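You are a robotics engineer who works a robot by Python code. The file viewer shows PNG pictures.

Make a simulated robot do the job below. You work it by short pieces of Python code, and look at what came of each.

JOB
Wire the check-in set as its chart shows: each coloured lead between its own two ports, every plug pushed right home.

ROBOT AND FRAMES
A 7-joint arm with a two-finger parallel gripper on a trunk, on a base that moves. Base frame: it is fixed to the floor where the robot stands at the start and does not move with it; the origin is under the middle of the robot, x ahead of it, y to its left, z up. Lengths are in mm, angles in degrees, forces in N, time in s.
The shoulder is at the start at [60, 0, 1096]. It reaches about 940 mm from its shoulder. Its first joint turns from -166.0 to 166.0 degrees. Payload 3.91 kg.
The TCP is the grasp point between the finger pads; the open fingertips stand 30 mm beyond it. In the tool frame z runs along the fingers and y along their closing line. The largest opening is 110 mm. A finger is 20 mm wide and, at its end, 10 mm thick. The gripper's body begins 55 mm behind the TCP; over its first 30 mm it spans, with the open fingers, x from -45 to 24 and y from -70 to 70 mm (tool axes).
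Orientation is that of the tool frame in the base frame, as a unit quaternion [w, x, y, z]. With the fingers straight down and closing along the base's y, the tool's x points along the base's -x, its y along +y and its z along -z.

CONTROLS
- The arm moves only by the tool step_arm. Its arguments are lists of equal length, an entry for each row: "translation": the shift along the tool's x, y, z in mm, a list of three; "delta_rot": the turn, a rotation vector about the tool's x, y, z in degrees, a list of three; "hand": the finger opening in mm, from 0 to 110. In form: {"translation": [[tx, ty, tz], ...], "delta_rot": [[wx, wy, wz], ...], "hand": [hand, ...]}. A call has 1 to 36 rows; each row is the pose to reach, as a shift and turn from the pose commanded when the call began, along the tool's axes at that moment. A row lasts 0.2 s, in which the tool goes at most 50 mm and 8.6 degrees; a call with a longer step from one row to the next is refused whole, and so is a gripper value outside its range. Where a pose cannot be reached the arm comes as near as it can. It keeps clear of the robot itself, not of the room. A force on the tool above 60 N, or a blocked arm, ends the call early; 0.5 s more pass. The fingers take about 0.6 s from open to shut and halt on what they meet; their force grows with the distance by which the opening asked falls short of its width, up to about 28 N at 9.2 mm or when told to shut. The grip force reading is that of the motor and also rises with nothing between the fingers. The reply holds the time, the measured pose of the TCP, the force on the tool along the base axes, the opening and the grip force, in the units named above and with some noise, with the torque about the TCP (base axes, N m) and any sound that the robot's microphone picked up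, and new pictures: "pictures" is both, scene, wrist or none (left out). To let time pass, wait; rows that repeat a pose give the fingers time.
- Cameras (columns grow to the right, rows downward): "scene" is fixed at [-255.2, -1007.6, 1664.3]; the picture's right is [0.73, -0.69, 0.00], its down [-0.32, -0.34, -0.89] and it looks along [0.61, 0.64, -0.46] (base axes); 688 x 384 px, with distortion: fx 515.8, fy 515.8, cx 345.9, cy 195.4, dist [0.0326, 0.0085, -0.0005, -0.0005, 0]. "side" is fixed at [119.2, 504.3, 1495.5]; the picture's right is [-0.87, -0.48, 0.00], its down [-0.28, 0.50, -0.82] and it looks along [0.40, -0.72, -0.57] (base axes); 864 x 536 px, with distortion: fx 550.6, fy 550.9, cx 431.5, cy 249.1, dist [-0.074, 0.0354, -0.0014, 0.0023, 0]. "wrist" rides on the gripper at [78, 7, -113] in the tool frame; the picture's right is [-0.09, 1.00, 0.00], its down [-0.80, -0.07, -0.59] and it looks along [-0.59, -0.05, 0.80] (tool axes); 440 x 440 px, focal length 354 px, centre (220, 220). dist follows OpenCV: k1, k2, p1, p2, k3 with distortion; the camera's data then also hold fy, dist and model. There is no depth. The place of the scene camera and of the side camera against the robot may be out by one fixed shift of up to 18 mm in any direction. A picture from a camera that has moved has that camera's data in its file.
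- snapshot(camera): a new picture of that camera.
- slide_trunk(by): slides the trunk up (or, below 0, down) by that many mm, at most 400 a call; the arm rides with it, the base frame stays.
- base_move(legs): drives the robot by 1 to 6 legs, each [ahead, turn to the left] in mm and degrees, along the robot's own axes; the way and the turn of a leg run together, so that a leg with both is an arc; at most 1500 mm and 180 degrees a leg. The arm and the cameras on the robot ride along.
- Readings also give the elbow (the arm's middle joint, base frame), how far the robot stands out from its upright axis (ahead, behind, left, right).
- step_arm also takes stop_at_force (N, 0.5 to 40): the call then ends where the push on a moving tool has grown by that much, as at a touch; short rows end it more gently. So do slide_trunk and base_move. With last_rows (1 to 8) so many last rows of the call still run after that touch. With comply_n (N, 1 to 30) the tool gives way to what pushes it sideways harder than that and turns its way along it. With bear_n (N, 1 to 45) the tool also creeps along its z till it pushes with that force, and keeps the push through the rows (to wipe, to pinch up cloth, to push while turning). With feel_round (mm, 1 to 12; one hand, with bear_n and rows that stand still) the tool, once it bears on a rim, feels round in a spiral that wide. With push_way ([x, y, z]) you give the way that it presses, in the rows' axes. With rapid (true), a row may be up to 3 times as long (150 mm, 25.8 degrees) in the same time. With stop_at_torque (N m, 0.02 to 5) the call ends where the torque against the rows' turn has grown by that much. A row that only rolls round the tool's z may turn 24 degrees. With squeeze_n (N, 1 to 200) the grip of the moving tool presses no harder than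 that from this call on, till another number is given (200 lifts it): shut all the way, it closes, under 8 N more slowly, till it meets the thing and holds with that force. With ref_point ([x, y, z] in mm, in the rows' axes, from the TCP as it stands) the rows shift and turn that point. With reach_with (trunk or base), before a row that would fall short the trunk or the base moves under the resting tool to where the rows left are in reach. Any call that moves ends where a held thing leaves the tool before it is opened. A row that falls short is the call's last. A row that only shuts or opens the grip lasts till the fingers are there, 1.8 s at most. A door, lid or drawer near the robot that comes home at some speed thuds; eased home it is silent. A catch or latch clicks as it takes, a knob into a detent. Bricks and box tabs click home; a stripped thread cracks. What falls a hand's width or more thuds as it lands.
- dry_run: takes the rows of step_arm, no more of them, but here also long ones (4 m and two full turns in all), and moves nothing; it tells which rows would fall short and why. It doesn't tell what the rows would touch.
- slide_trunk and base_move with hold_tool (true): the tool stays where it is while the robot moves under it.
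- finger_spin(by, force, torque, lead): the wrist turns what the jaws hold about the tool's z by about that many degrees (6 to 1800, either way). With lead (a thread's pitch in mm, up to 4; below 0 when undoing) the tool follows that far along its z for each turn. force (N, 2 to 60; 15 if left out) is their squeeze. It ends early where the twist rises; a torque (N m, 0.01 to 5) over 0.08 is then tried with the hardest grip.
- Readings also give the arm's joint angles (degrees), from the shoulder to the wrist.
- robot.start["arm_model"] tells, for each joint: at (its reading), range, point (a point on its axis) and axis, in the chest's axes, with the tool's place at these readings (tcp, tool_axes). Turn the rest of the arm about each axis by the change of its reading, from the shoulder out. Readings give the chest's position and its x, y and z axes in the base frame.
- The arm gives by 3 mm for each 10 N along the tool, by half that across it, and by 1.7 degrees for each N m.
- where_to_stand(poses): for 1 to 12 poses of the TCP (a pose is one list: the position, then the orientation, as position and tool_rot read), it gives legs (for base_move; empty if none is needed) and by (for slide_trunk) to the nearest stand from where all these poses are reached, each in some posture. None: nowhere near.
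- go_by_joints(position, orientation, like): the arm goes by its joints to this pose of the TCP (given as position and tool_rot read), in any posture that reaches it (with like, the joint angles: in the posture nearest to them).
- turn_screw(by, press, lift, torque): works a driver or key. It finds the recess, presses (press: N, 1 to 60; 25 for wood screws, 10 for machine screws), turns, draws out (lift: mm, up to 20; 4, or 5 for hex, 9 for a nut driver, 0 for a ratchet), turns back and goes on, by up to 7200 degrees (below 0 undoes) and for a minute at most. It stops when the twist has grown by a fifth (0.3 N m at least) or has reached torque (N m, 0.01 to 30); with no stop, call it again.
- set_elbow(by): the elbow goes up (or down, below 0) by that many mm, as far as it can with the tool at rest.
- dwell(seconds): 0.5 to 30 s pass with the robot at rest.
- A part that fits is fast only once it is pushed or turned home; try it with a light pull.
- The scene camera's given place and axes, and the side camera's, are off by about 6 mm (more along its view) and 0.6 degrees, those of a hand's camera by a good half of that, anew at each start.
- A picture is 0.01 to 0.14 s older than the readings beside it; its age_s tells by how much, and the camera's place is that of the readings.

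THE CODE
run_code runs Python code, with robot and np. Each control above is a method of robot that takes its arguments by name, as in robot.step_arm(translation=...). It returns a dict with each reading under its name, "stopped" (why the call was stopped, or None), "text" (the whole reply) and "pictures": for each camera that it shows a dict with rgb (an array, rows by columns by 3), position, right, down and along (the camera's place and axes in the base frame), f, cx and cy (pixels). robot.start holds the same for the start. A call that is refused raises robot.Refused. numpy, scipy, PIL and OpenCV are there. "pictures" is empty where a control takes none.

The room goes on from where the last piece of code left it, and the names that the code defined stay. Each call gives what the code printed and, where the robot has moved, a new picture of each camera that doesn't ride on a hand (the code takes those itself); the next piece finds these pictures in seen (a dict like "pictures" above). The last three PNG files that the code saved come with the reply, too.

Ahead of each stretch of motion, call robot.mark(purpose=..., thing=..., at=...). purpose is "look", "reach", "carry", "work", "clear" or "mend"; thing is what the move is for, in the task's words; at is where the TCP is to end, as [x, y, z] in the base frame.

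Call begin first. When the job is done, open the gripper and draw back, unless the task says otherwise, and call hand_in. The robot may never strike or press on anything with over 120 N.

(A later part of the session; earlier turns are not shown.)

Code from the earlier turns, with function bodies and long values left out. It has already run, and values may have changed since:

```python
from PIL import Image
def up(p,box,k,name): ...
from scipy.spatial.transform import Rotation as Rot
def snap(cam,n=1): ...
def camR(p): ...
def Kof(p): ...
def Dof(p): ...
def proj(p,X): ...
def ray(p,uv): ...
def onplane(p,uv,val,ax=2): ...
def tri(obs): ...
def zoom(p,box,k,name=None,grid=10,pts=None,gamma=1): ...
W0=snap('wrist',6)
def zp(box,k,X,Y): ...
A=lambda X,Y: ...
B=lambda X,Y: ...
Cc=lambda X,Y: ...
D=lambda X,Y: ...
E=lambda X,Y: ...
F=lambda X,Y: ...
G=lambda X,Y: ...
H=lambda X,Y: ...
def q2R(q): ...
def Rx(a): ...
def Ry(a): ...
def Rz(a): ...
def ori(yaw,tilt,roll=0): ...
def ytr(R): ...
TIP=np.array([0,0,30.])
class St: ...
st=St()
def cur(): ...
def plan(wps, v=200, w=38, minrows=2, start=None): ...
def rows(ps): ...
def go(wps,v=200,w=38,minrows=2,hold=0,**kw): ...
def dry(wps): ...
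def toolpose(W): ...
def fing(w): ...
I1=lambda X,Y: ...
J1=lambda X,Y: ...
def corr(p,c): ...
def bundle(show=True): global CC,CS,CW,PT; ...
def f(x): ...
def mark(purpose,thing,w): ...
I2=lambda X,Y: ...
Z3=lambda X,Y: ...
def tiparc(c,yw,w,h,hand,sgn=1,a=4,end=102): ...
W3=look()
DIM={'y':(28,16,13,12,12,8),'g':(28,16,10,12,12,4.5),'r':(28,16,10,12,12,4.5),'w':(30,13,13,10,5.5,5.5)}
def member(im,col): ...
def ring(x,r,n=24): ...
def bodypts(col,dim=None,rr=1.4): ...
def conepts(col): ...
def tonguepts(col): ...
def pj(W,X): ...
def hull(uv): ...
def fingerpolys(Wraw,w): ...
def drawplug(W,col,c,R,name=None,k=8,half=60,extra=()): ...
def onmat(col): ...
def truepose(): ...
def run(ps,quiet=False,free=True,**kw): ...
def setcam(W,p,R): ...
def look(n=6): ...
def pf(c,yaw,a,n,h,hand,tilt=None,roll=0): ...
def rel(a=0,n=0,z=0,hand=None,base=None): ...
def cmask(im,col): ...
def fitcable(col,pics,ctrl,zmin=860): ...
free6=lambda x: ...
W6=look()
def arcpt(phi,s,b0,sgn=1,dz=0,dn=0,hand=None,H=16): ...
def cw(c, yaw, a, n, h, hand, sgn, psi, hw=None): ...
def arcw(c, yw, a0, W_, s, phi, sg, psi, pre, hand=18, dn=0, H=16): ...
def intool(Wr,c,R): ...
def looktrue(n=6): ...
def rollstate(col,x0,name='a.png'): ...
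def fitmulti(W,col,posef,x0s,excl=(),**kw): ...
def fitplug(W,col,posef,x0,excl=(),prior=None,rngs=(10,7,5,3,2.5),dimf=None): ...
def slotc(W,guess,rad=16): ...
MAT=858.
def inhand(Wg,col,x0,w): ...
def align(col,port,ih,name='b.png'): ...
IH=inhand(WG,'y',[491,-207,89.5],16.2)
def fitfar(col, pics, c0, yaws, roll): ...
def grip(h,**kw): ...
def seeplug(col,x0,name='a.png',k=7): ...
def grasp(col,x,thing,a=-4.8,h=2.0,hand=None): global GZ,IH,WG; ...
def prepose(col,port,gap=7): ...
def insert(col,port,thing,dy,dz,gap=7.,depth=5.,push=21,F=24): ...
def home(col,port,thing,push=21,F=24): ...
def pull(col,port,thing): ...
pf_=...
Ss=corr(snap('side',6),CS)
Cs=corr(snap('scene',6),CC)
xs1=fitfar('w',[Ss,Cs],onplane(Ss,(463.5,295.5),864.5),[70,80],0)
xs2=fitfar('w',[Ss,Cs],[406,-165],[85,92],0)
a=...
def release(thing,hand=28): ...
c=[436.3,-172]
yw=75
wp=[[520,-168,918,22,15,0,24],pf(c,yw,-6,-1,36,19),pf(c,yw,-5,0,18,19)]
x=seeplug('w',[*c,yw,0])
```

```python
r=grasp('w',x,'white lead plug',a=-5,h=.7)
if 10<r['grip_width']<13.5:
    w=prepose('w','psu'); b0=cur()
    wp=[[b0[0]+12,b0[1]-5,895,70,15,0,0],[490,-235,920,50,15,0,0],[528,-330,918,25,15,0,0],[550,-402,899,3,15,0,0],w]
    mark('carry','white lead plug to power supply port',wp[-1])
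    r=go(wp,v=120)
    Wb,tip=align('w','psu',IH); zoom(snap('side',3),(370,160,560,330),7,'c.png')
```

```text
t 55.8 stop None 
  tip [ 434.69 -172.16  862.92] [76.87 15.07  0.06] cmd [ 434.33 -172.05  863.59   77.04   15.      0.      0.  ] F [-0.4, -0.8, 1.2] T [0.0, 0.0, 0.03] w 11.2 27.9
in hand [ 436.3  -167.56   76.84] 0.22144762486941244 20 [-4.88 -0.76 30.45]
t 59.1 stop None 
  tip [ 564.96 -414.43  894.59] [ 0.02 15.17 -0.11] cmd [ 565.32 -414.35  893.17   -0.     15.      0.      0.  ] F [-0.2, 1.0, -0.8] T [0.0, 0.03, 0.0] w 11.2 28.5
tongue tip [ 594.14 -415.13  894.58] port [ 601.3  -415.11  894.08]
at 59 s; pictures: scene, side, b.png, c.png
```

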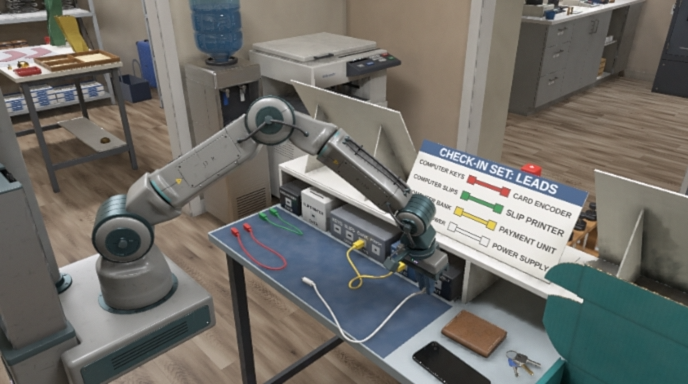

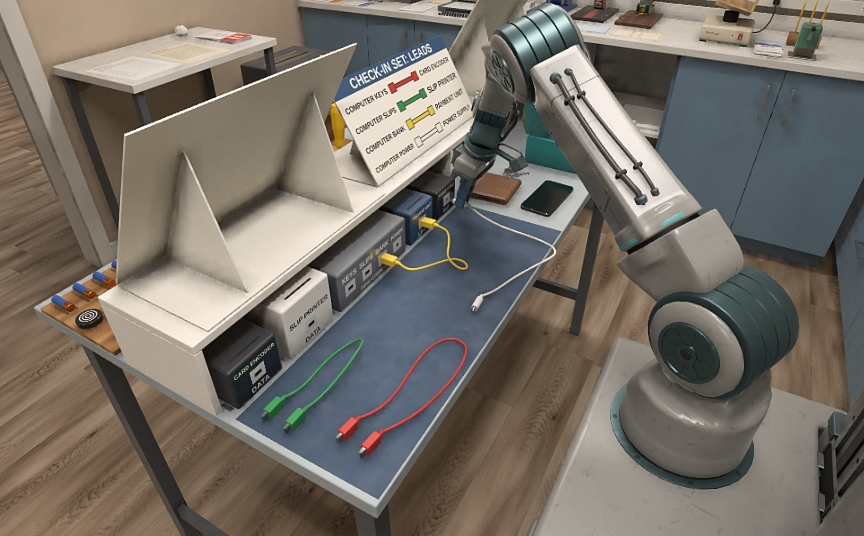

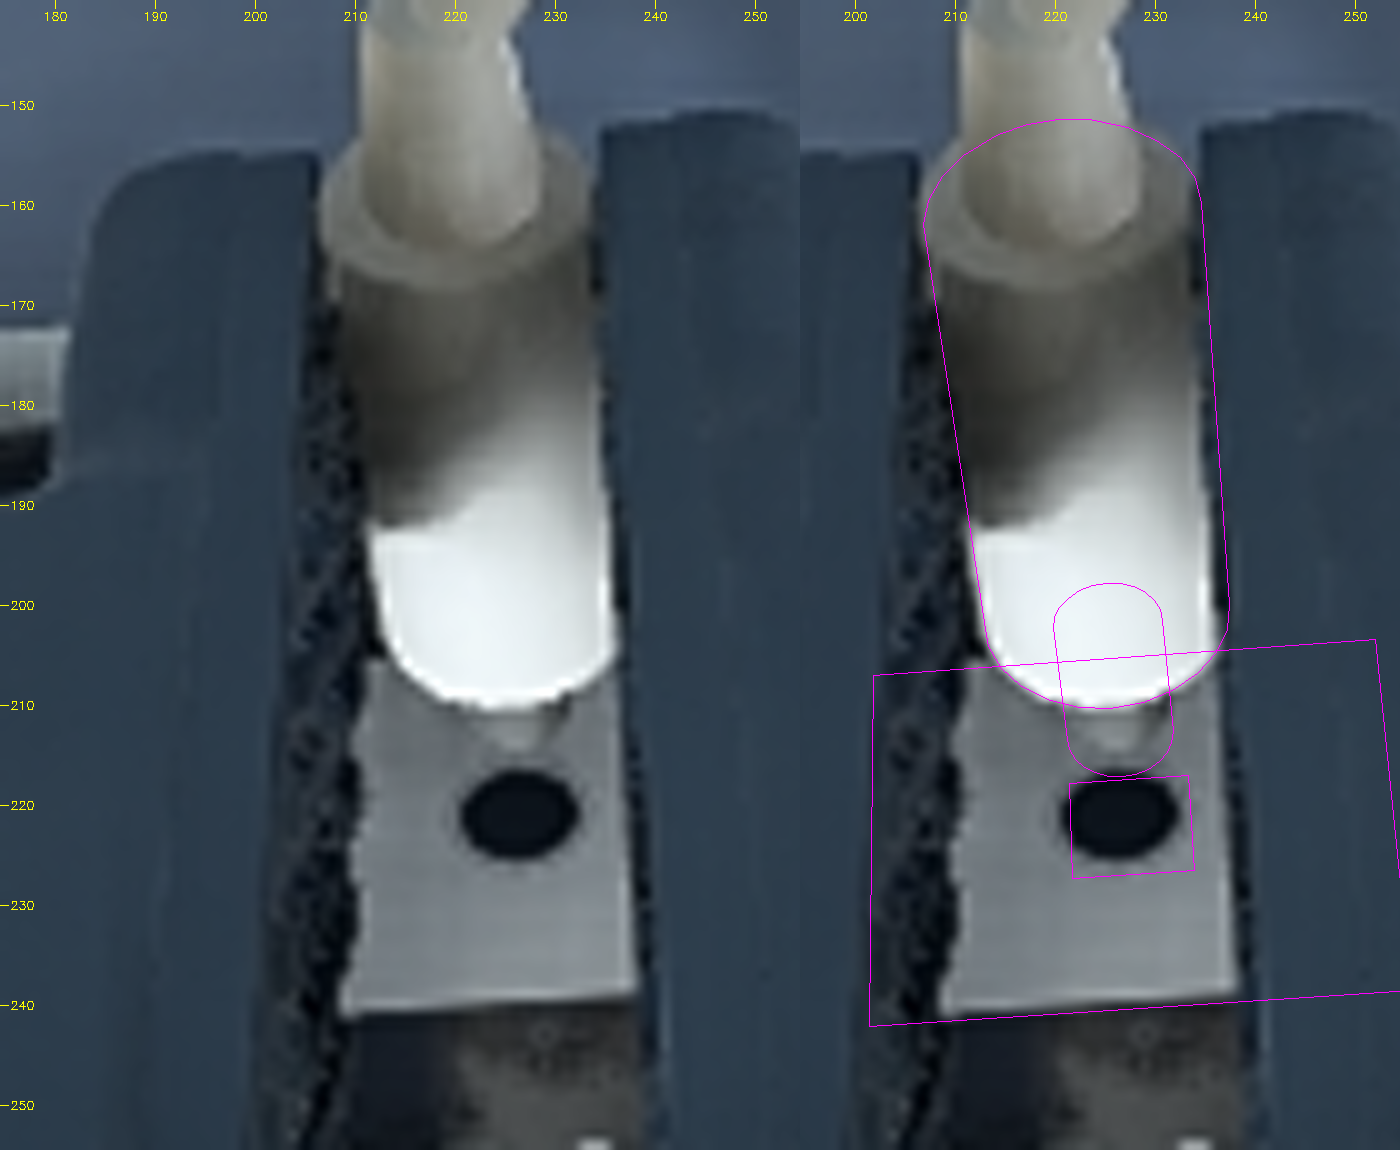

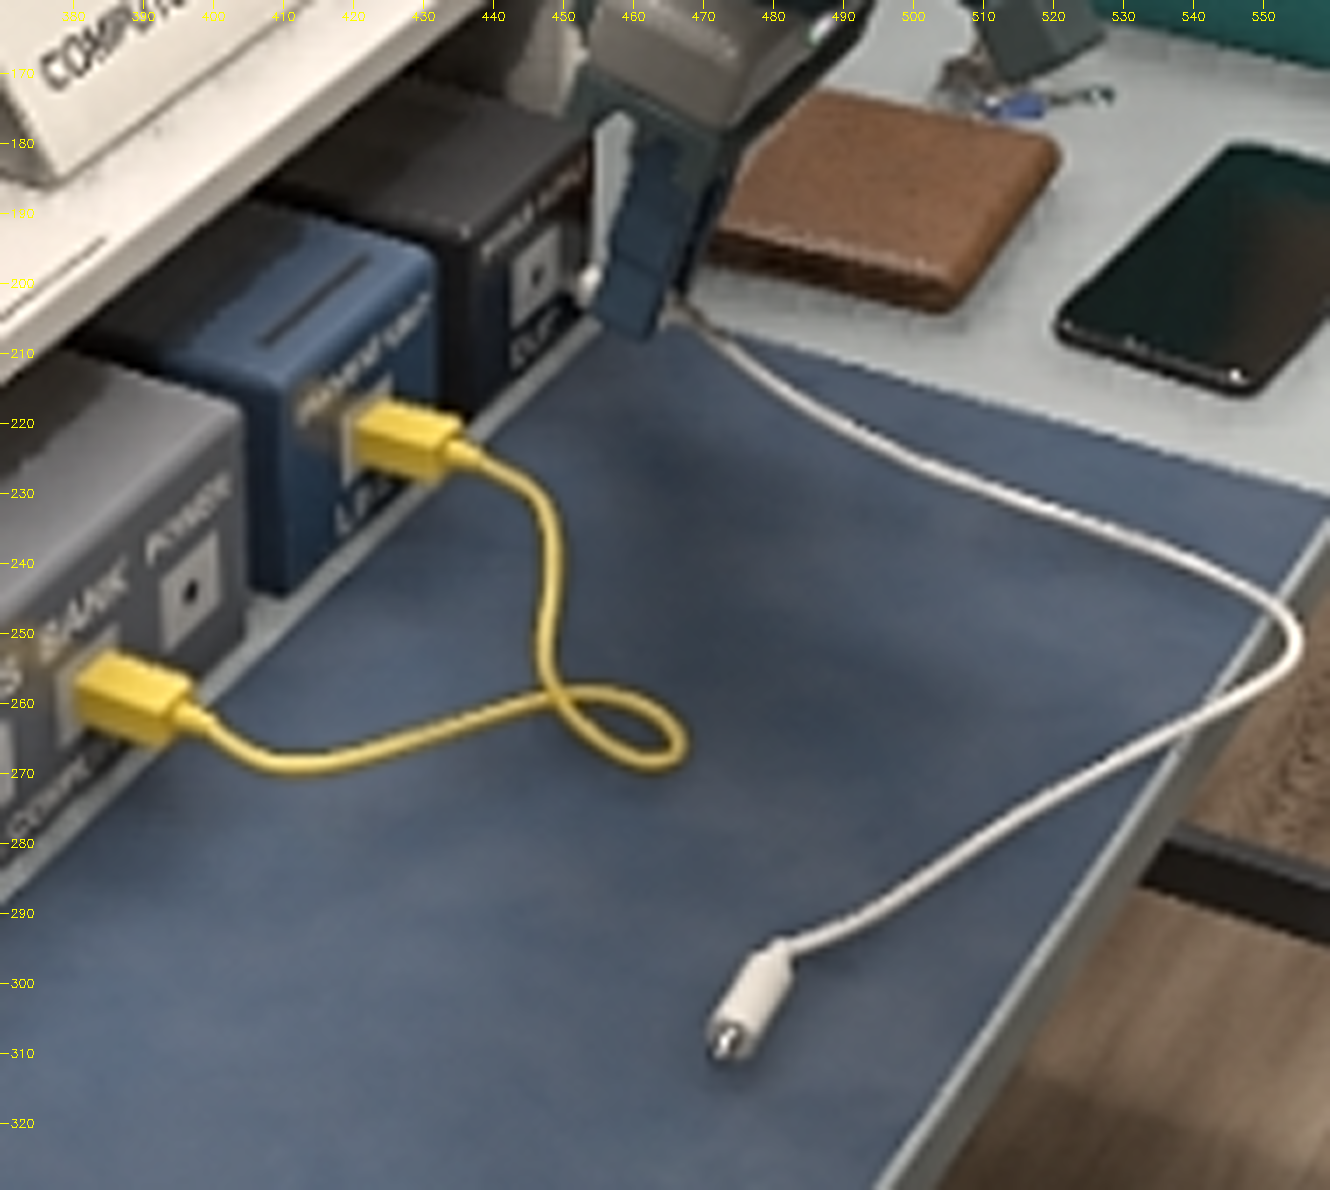

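```python
insert('w','psu','white lead plug into power supply port',-.4,-1.4,gap=8.5,push=20)
```

```text
t 60.6 stop stopped in row 5: the force on the tool changed by as much as was asked; the commanded pose now lies on the row's line, as far along as the tool got 
  tip [ 574.68 -414.76  892.45] [ 0.03 15.21 -0.03] cmd [ 578.66 -414.77  892.33    0.     15.03   -0.02    0.  ] F [-1.8, -0.1, 0.2] T [-0.02, -0.05, 0.02] w 11.1 27.9
NOT IN
tongue tip [ 603.58 -415.52  893.27] port [ 601.3  -415.11  894.08]
at 61 s; pictures: scene, side, b.png
```

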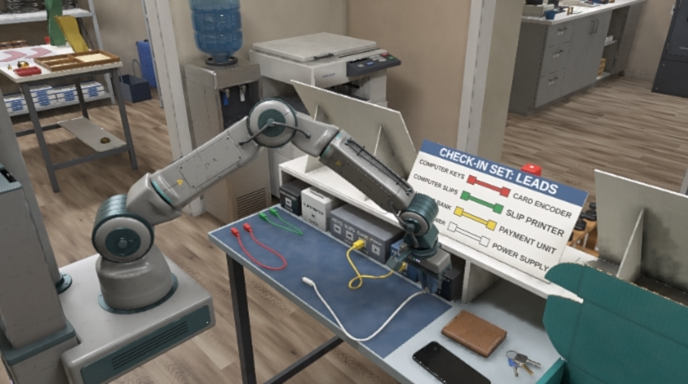

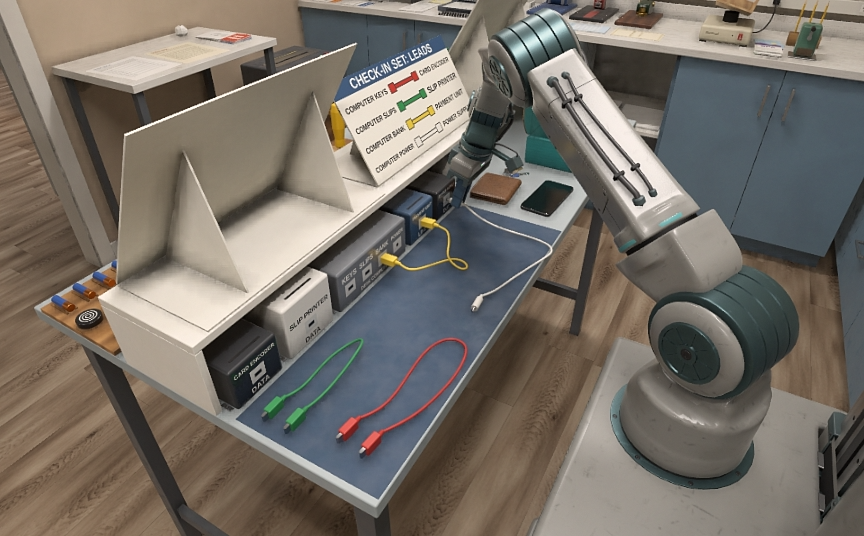

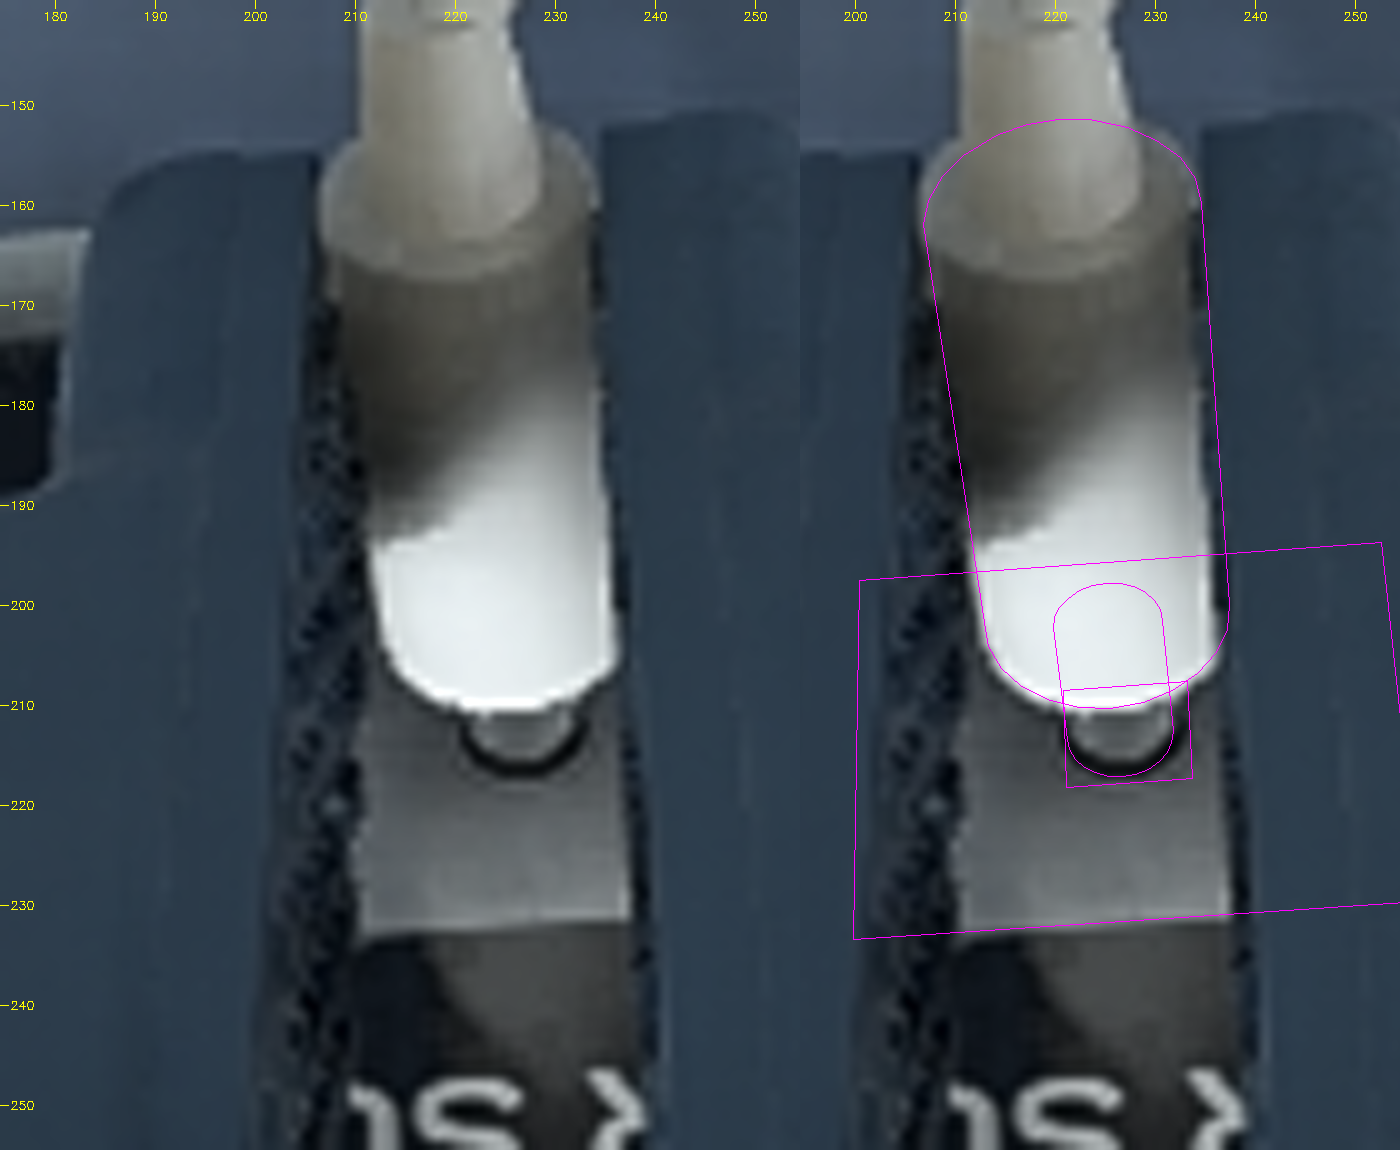

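```python
b0=cur(); wp=[rel(.3,0,1.0,base=b0),rel(5,0,1.0,base=b0)]
mark('work','white lead plug into power supply port',rel(9,0,1))
r=go(wp,v=10,stop_at_force=9,free=False); align('w','psu',IH)
```

```text
t 61.7 stop None 
  tip [ 576.22 -415.38  892.56] [ 0.18 14.75  0.12] cmd [ 579.59 -414.76  893.43    0.     15.03   -0.02    0.  ] F [-4.3, 0.6, -1.6] T [0.04, 0.14, 0.0] w 11.1 27.7
tongue tip [ 608.58 -415.52  894.27] port [ 601.3  -415.11  894.08]
at 62 s; pictures: scene, side, b.png
```

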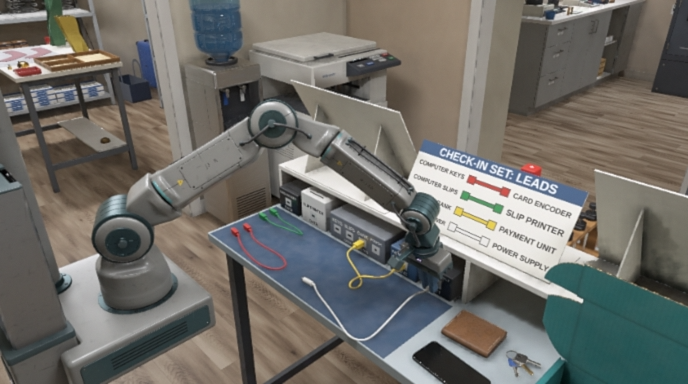

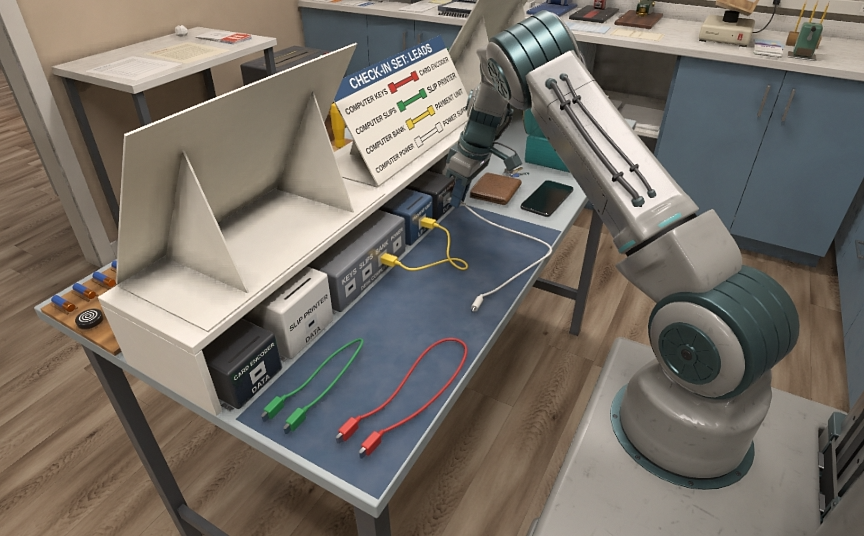

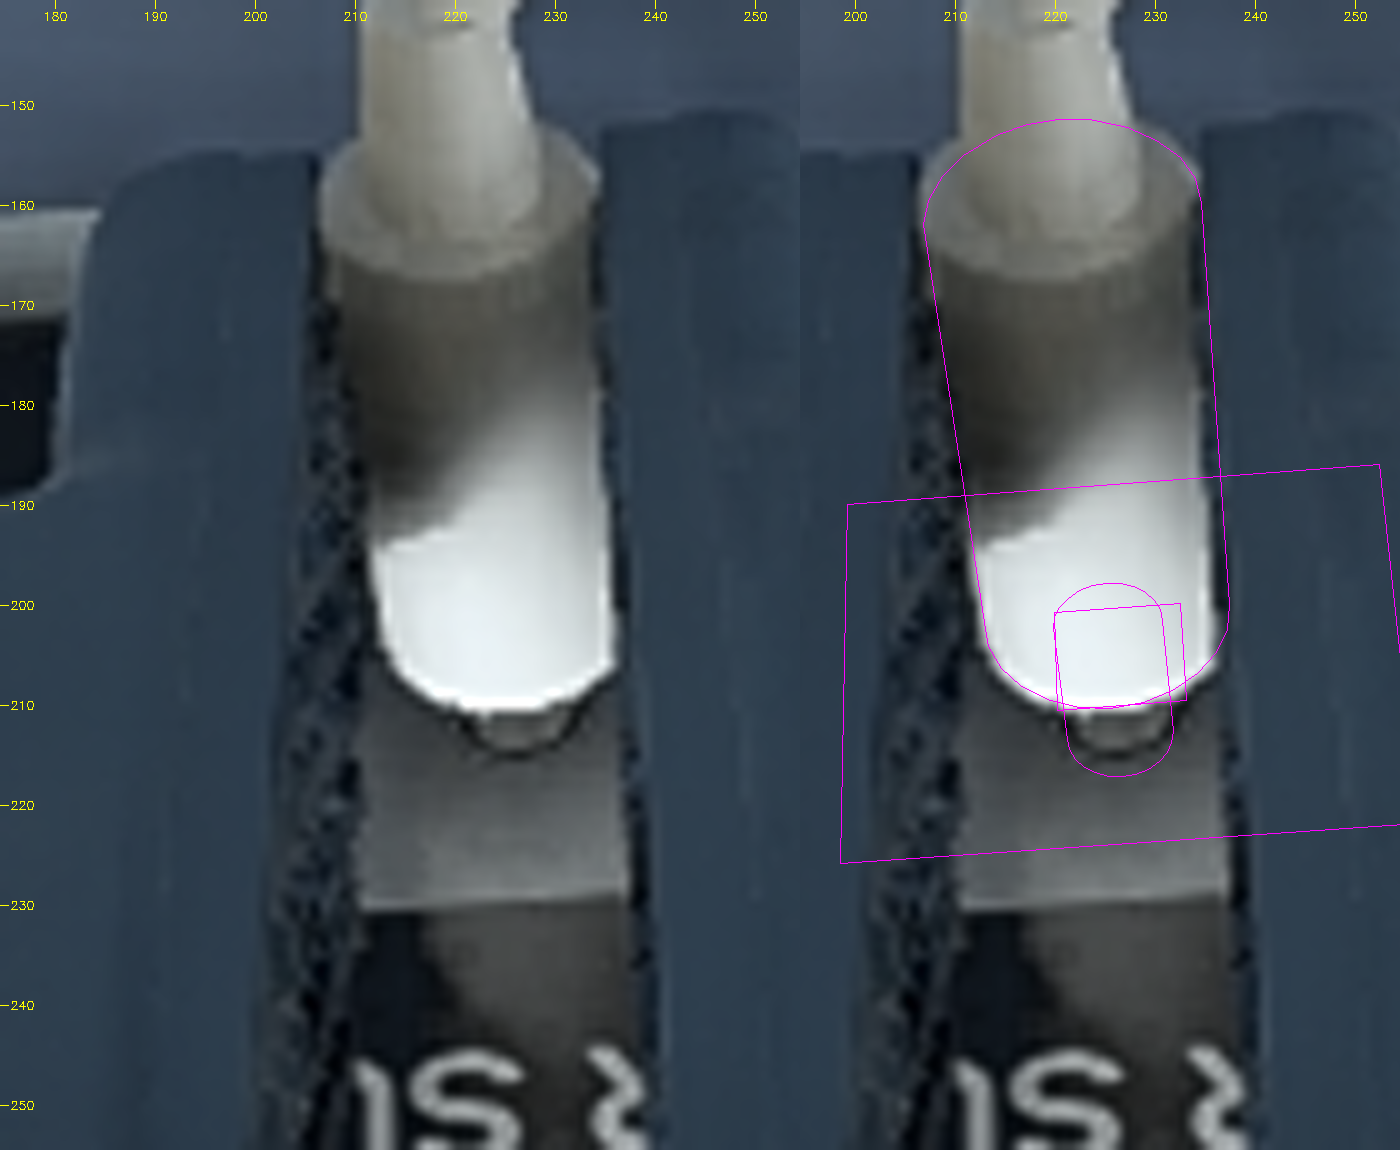

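```python
home('w','psu','white lead plug into power supply port',push=20,F=22)
```

```text
t 63.8 stop stopped in row 8: the force on the tool changed by as much as was asked; the commanded pose now lies on the row's line, as far along as the tool got 
  tip [ 583.26 -414.88  893.1 ] [ 0.14 13.11  0.5 ] cmd [ 599.59 -414.64  893.11    0.     15.03   -0.02    0.  ] F [-8.2, 0.9, 4.3] T [0.03, 0.07, -0.01] w 11.1 28.3
    {'heard': 'snap'}
tongue tip [ 613.23 -415.92  894.18] port [ 601.3  -415.11  894.08]
t 64.7 stop None 
  tip [ 583.39 -414.51  892.99] [ 0.33 13.88  0.52] cmd [ 578.74 -415.16  893.34    0.     15.03   -0.02    0.  ] F [6.9, 0.2, 3.3] T [0.02, -0.23, -0.02] w 11.1 27.8
tongue tip [ 607.73 -415.92  894.18] port [ 601.3  -415.11  894.08]
at 65 s; pictures: scene, side, a.png, b.png
```

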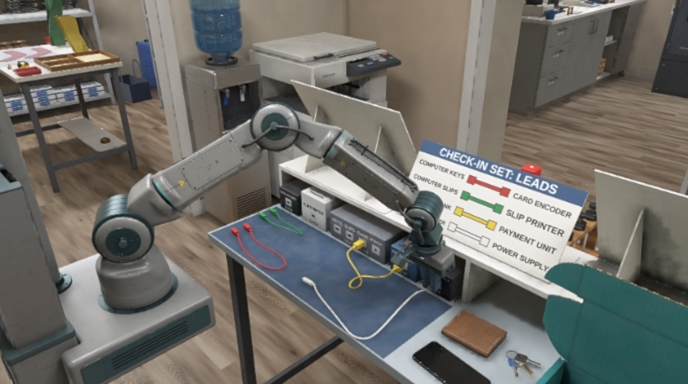

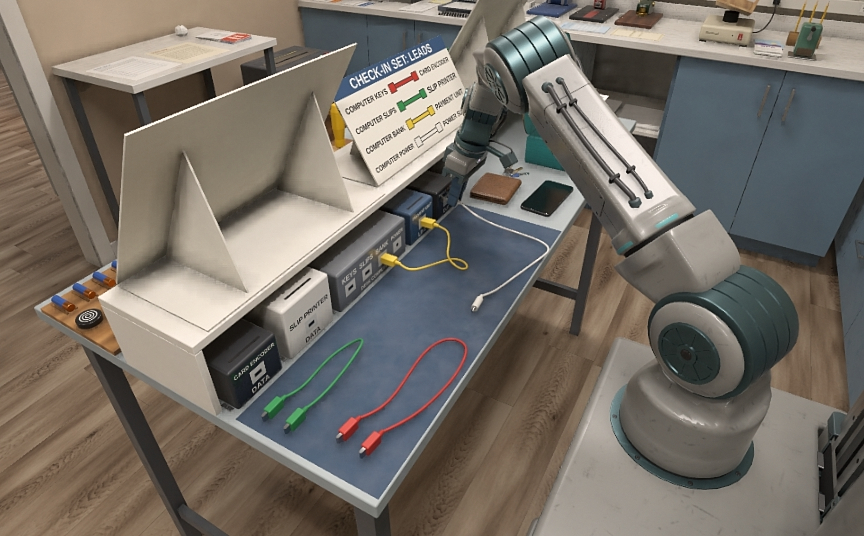

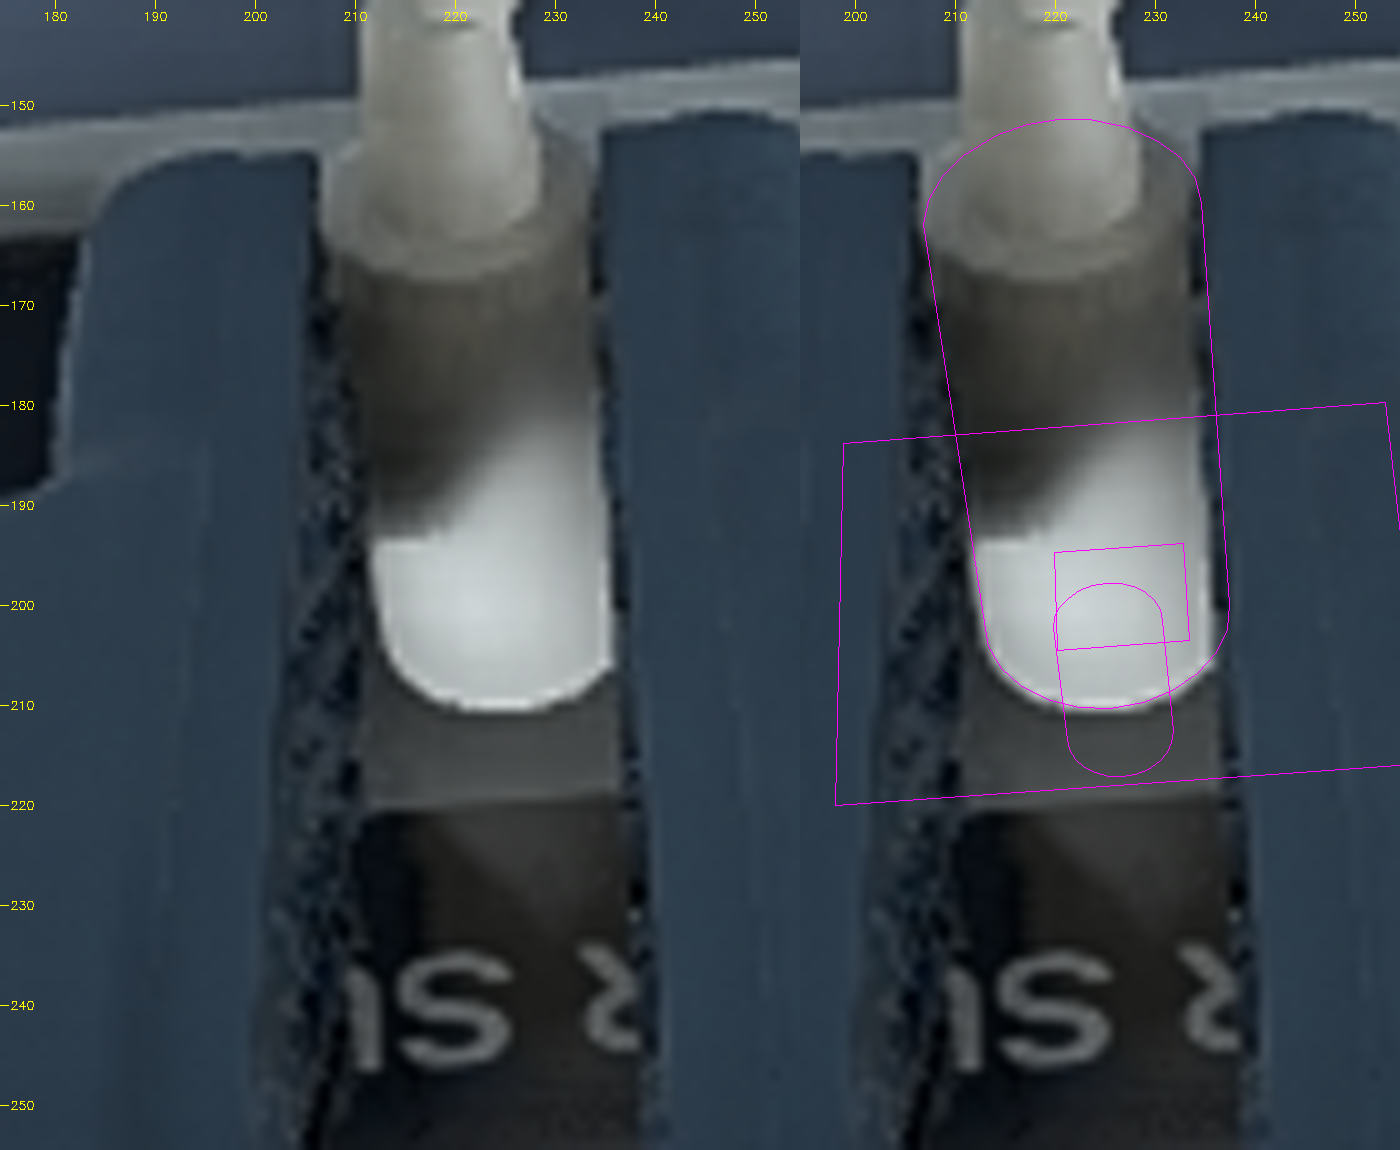

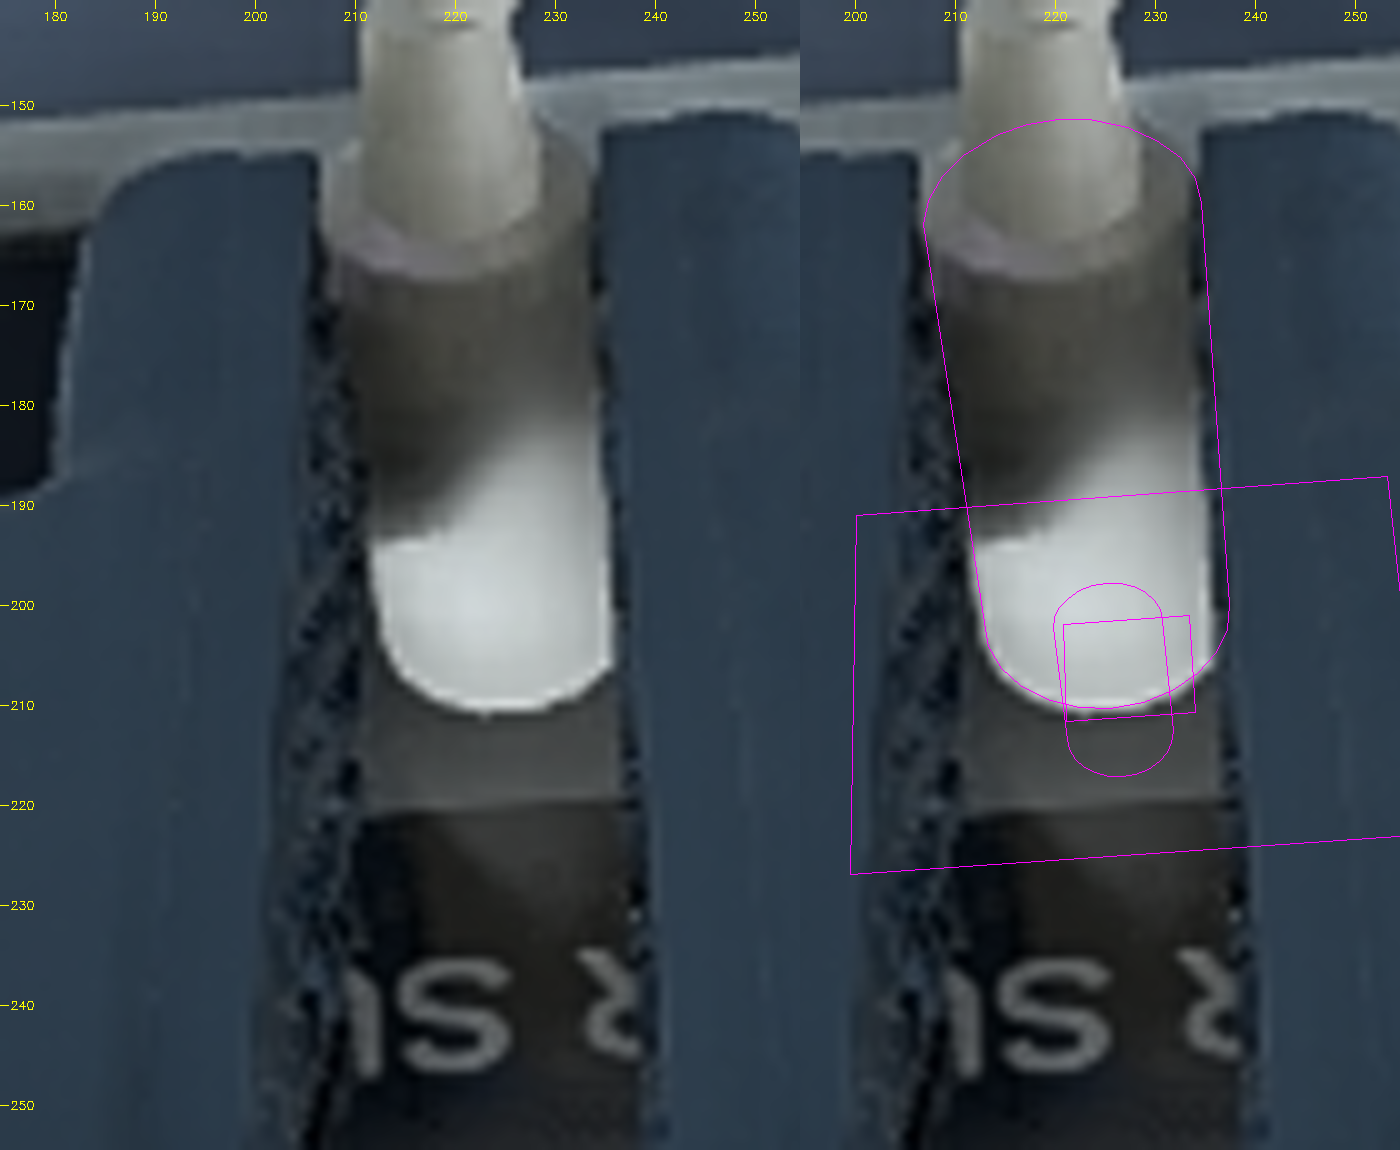

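```python
def release(thing,hand=28):
    st.p=st.p+.3*(st.tp-st.p); w=rel(-6,0,20,hand); mark('clear',thing,w)
    s0=cur(); s0[6]=hand
    r=run([(st.p.copy(),st.R.copy(),float(hand))]+plan([w],v=90,start=s0))
    st.R=st.R@Rot.from_rotvec(.8*Rot.from_matrix(st.R.T@st.tR).as_rotvec()).as_matrix(); st.p=st.p+.4*(st.tp-st.p); return r
def pull(col,port,thing):
    mark('work',thing+', light pull',np.r_[st.tp+st.tR@TIP,cur()[3:]])
    r=go([rel(st.tp[0]-st.p[0]-5,0,0)],v=18,free=False); align(col,port,IH)
Ss=corr(snap('side',6),CS); Cs=corr(snap('scene',6),CC); xs2=fitfar('w',[Ss,Cs],[407,-165],[85,92],0)
release('white lead plug',25)
c=[407.5,-164]; yw=92
wp=[[505,-330,925,35,15,0,25],pf(c,yw,-12,0,38,25),pf(c,yw,-5,0,18,25)]
mark('reach','second white lead plug',wp[-1])
r=go(wp,v=160)
x=seeplug('w',[*c,yw,0]); zoom(snap('side',3),(370,160,560,330),7,'c.png')
```

```text
[ 408.02 -167.33   95.21] 0.291884410787147 19
[ 408.75 -164.17   96.15] 0.3564834203201882 15
t 66.5 stop None 
  tip [ 573.98 -413.78  912.8 ] [ 0.42 13.33  0.6 ] cmd [ 574.31 -415.06  913.28    0.     15.03   -0.02   25.  ] F [0.6, -0.1, -0.2] T [-0.01, 0.04, 0.0] w 25.1 0.2
t 70.6 stop None 
  tip [ 408.54 -170.7   880.65] [91.59 14.96  0.27] cmd [ 407.67 -169.    880.89   92.     15.      0.     25.  ] F [-0.3, 1.8, -0.2] T [-0.01, -0.02, -0.02] w 25.1 0.0
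plug [ 407.16 -164.67   95.53    0.  ] 0.20525841105251844 82
at 71 s; pictures: scene, side, a.png, c.png
```

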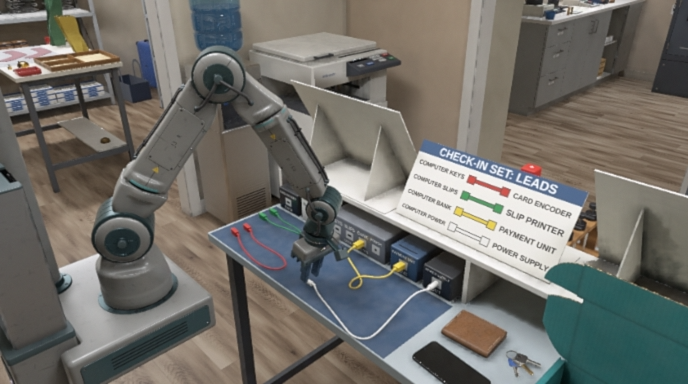

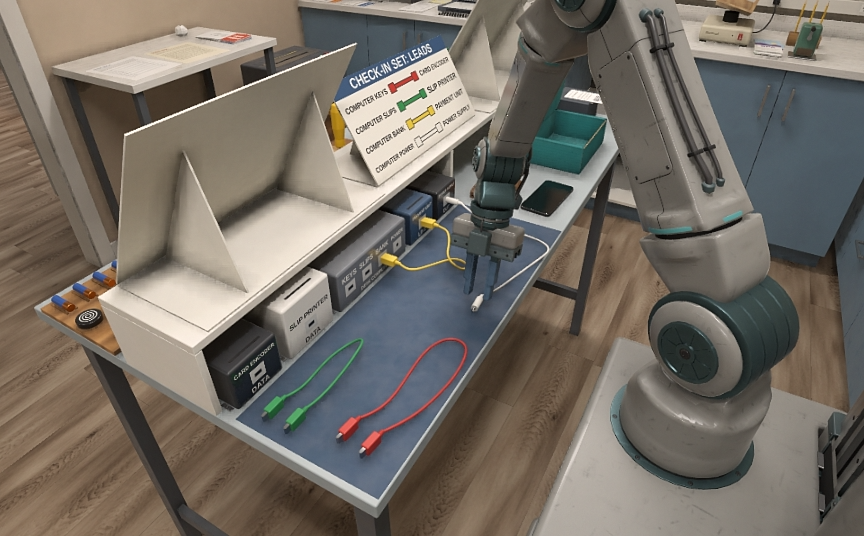

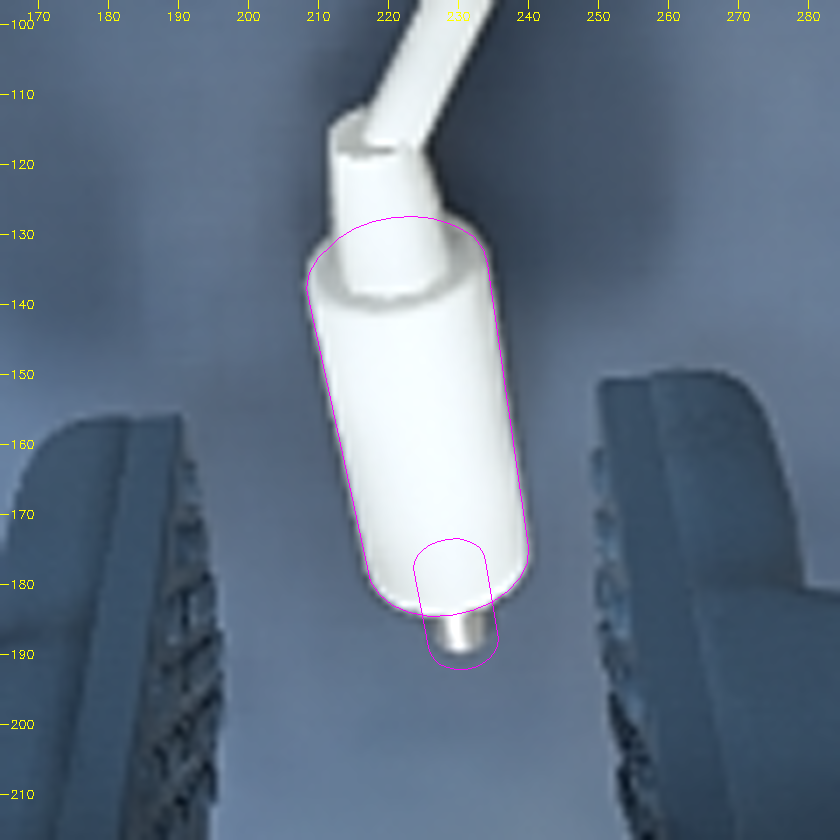

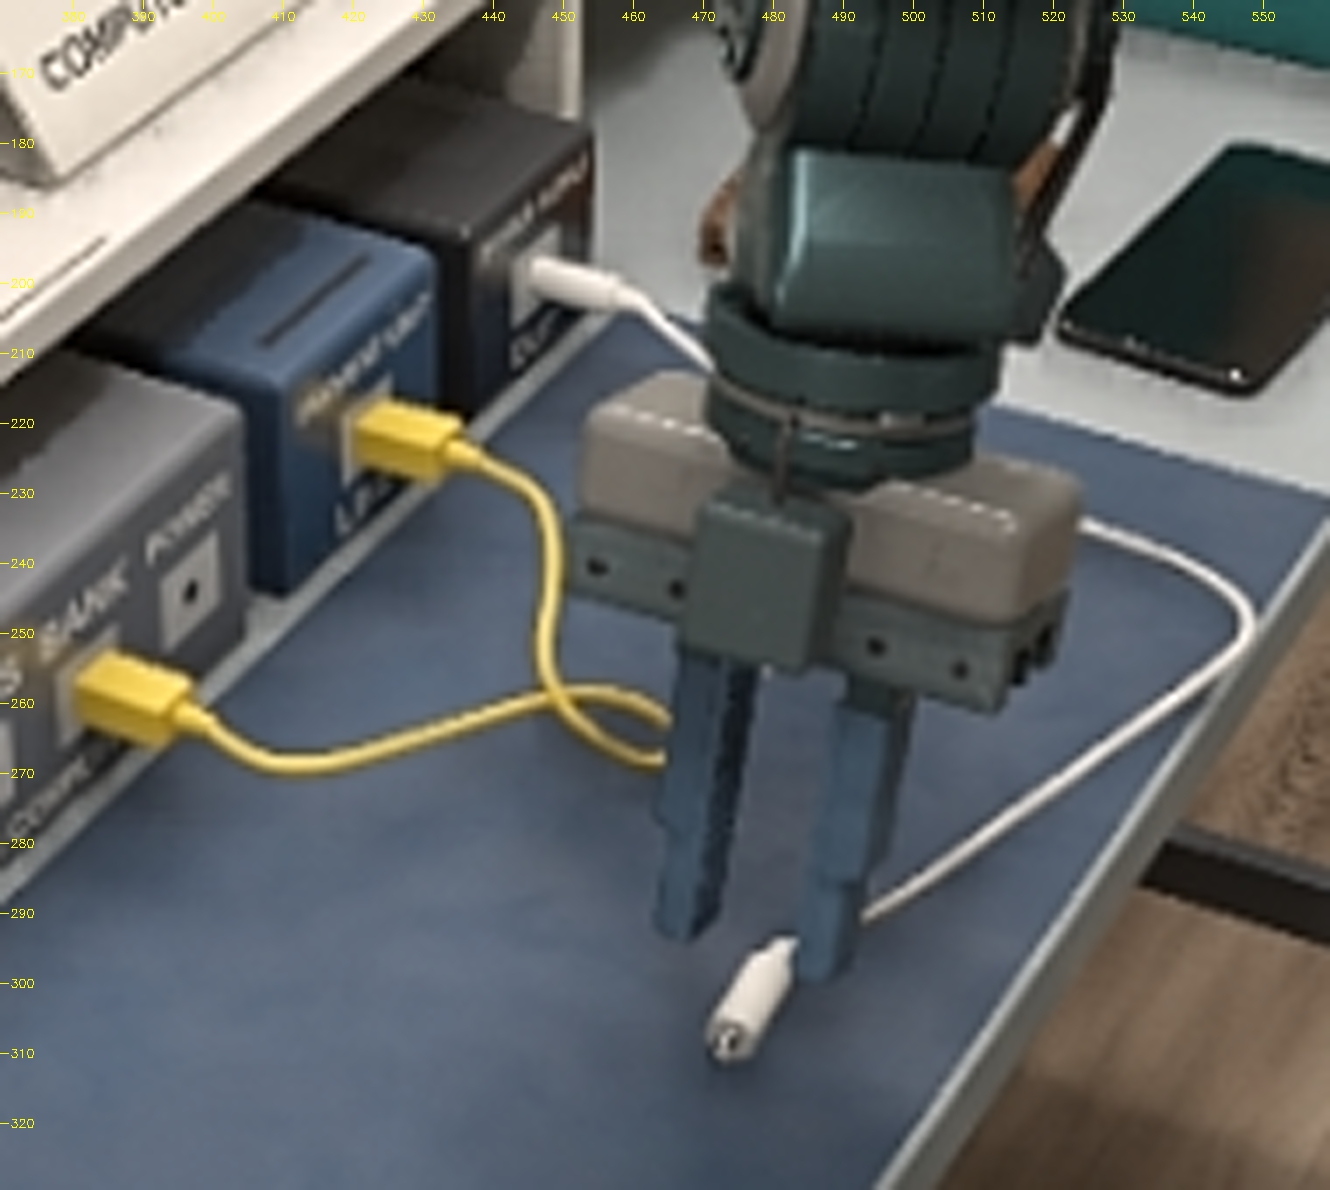

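```python
DIM['w']=(28.3,12.3,12.3,9.3,5.2,5.2)
r=grasp('w',x,'second white lead plug',a=-5,h=.8)
if 10<r['grip_width']<13.5:
    w=prepose('w','power'); b0=cur()
    wp=[[b0[0]+12,b0[1]-3,892,85,15,0,0],[485,-195,914,45,15,0,0],[548,-213,907,7,15,0,0],w]
    mark('carry','second white lead plug to computer POWER port',wp[-1])
    r=go(wp,v=110)
    Wb,tip=align('w','power',IH); zoom(snap('side',3),(370,160,560,330),7,'c.png')
```

```text
t 72.0 stop None 
  tip [ 407.94 -170.24  863.41] [95.21 15.05  0.3 ] cmd [ 406.75 -169.73  863.69   95.53   15.      0.      0.  ] F [-0.1, 0.1, 0.6] T [0.01, 0.01, -0.02] w 10.7 27.0
in hand [ 411.94 -162.77  122.95] 0.6760633680513813 26 [-6.61 -5.36 31.17]
t 75.3 stop None 
  tip [ 564.72 -210.87  892.62] [-0.27 14.83  0.06] cmd [ 564.16 -209.71  893.43   -0.     15.      0.      0.  ] F [0.3, -0.3, 0.7] T [-0.03, 0.0, 0.03] w 10.7 28.1
tongue tip [ 594.54 -215.56  893.66] port [ 601.3  -215.06  894.08]
at 75 s; pictures: scene, side, b.png, c.png
```

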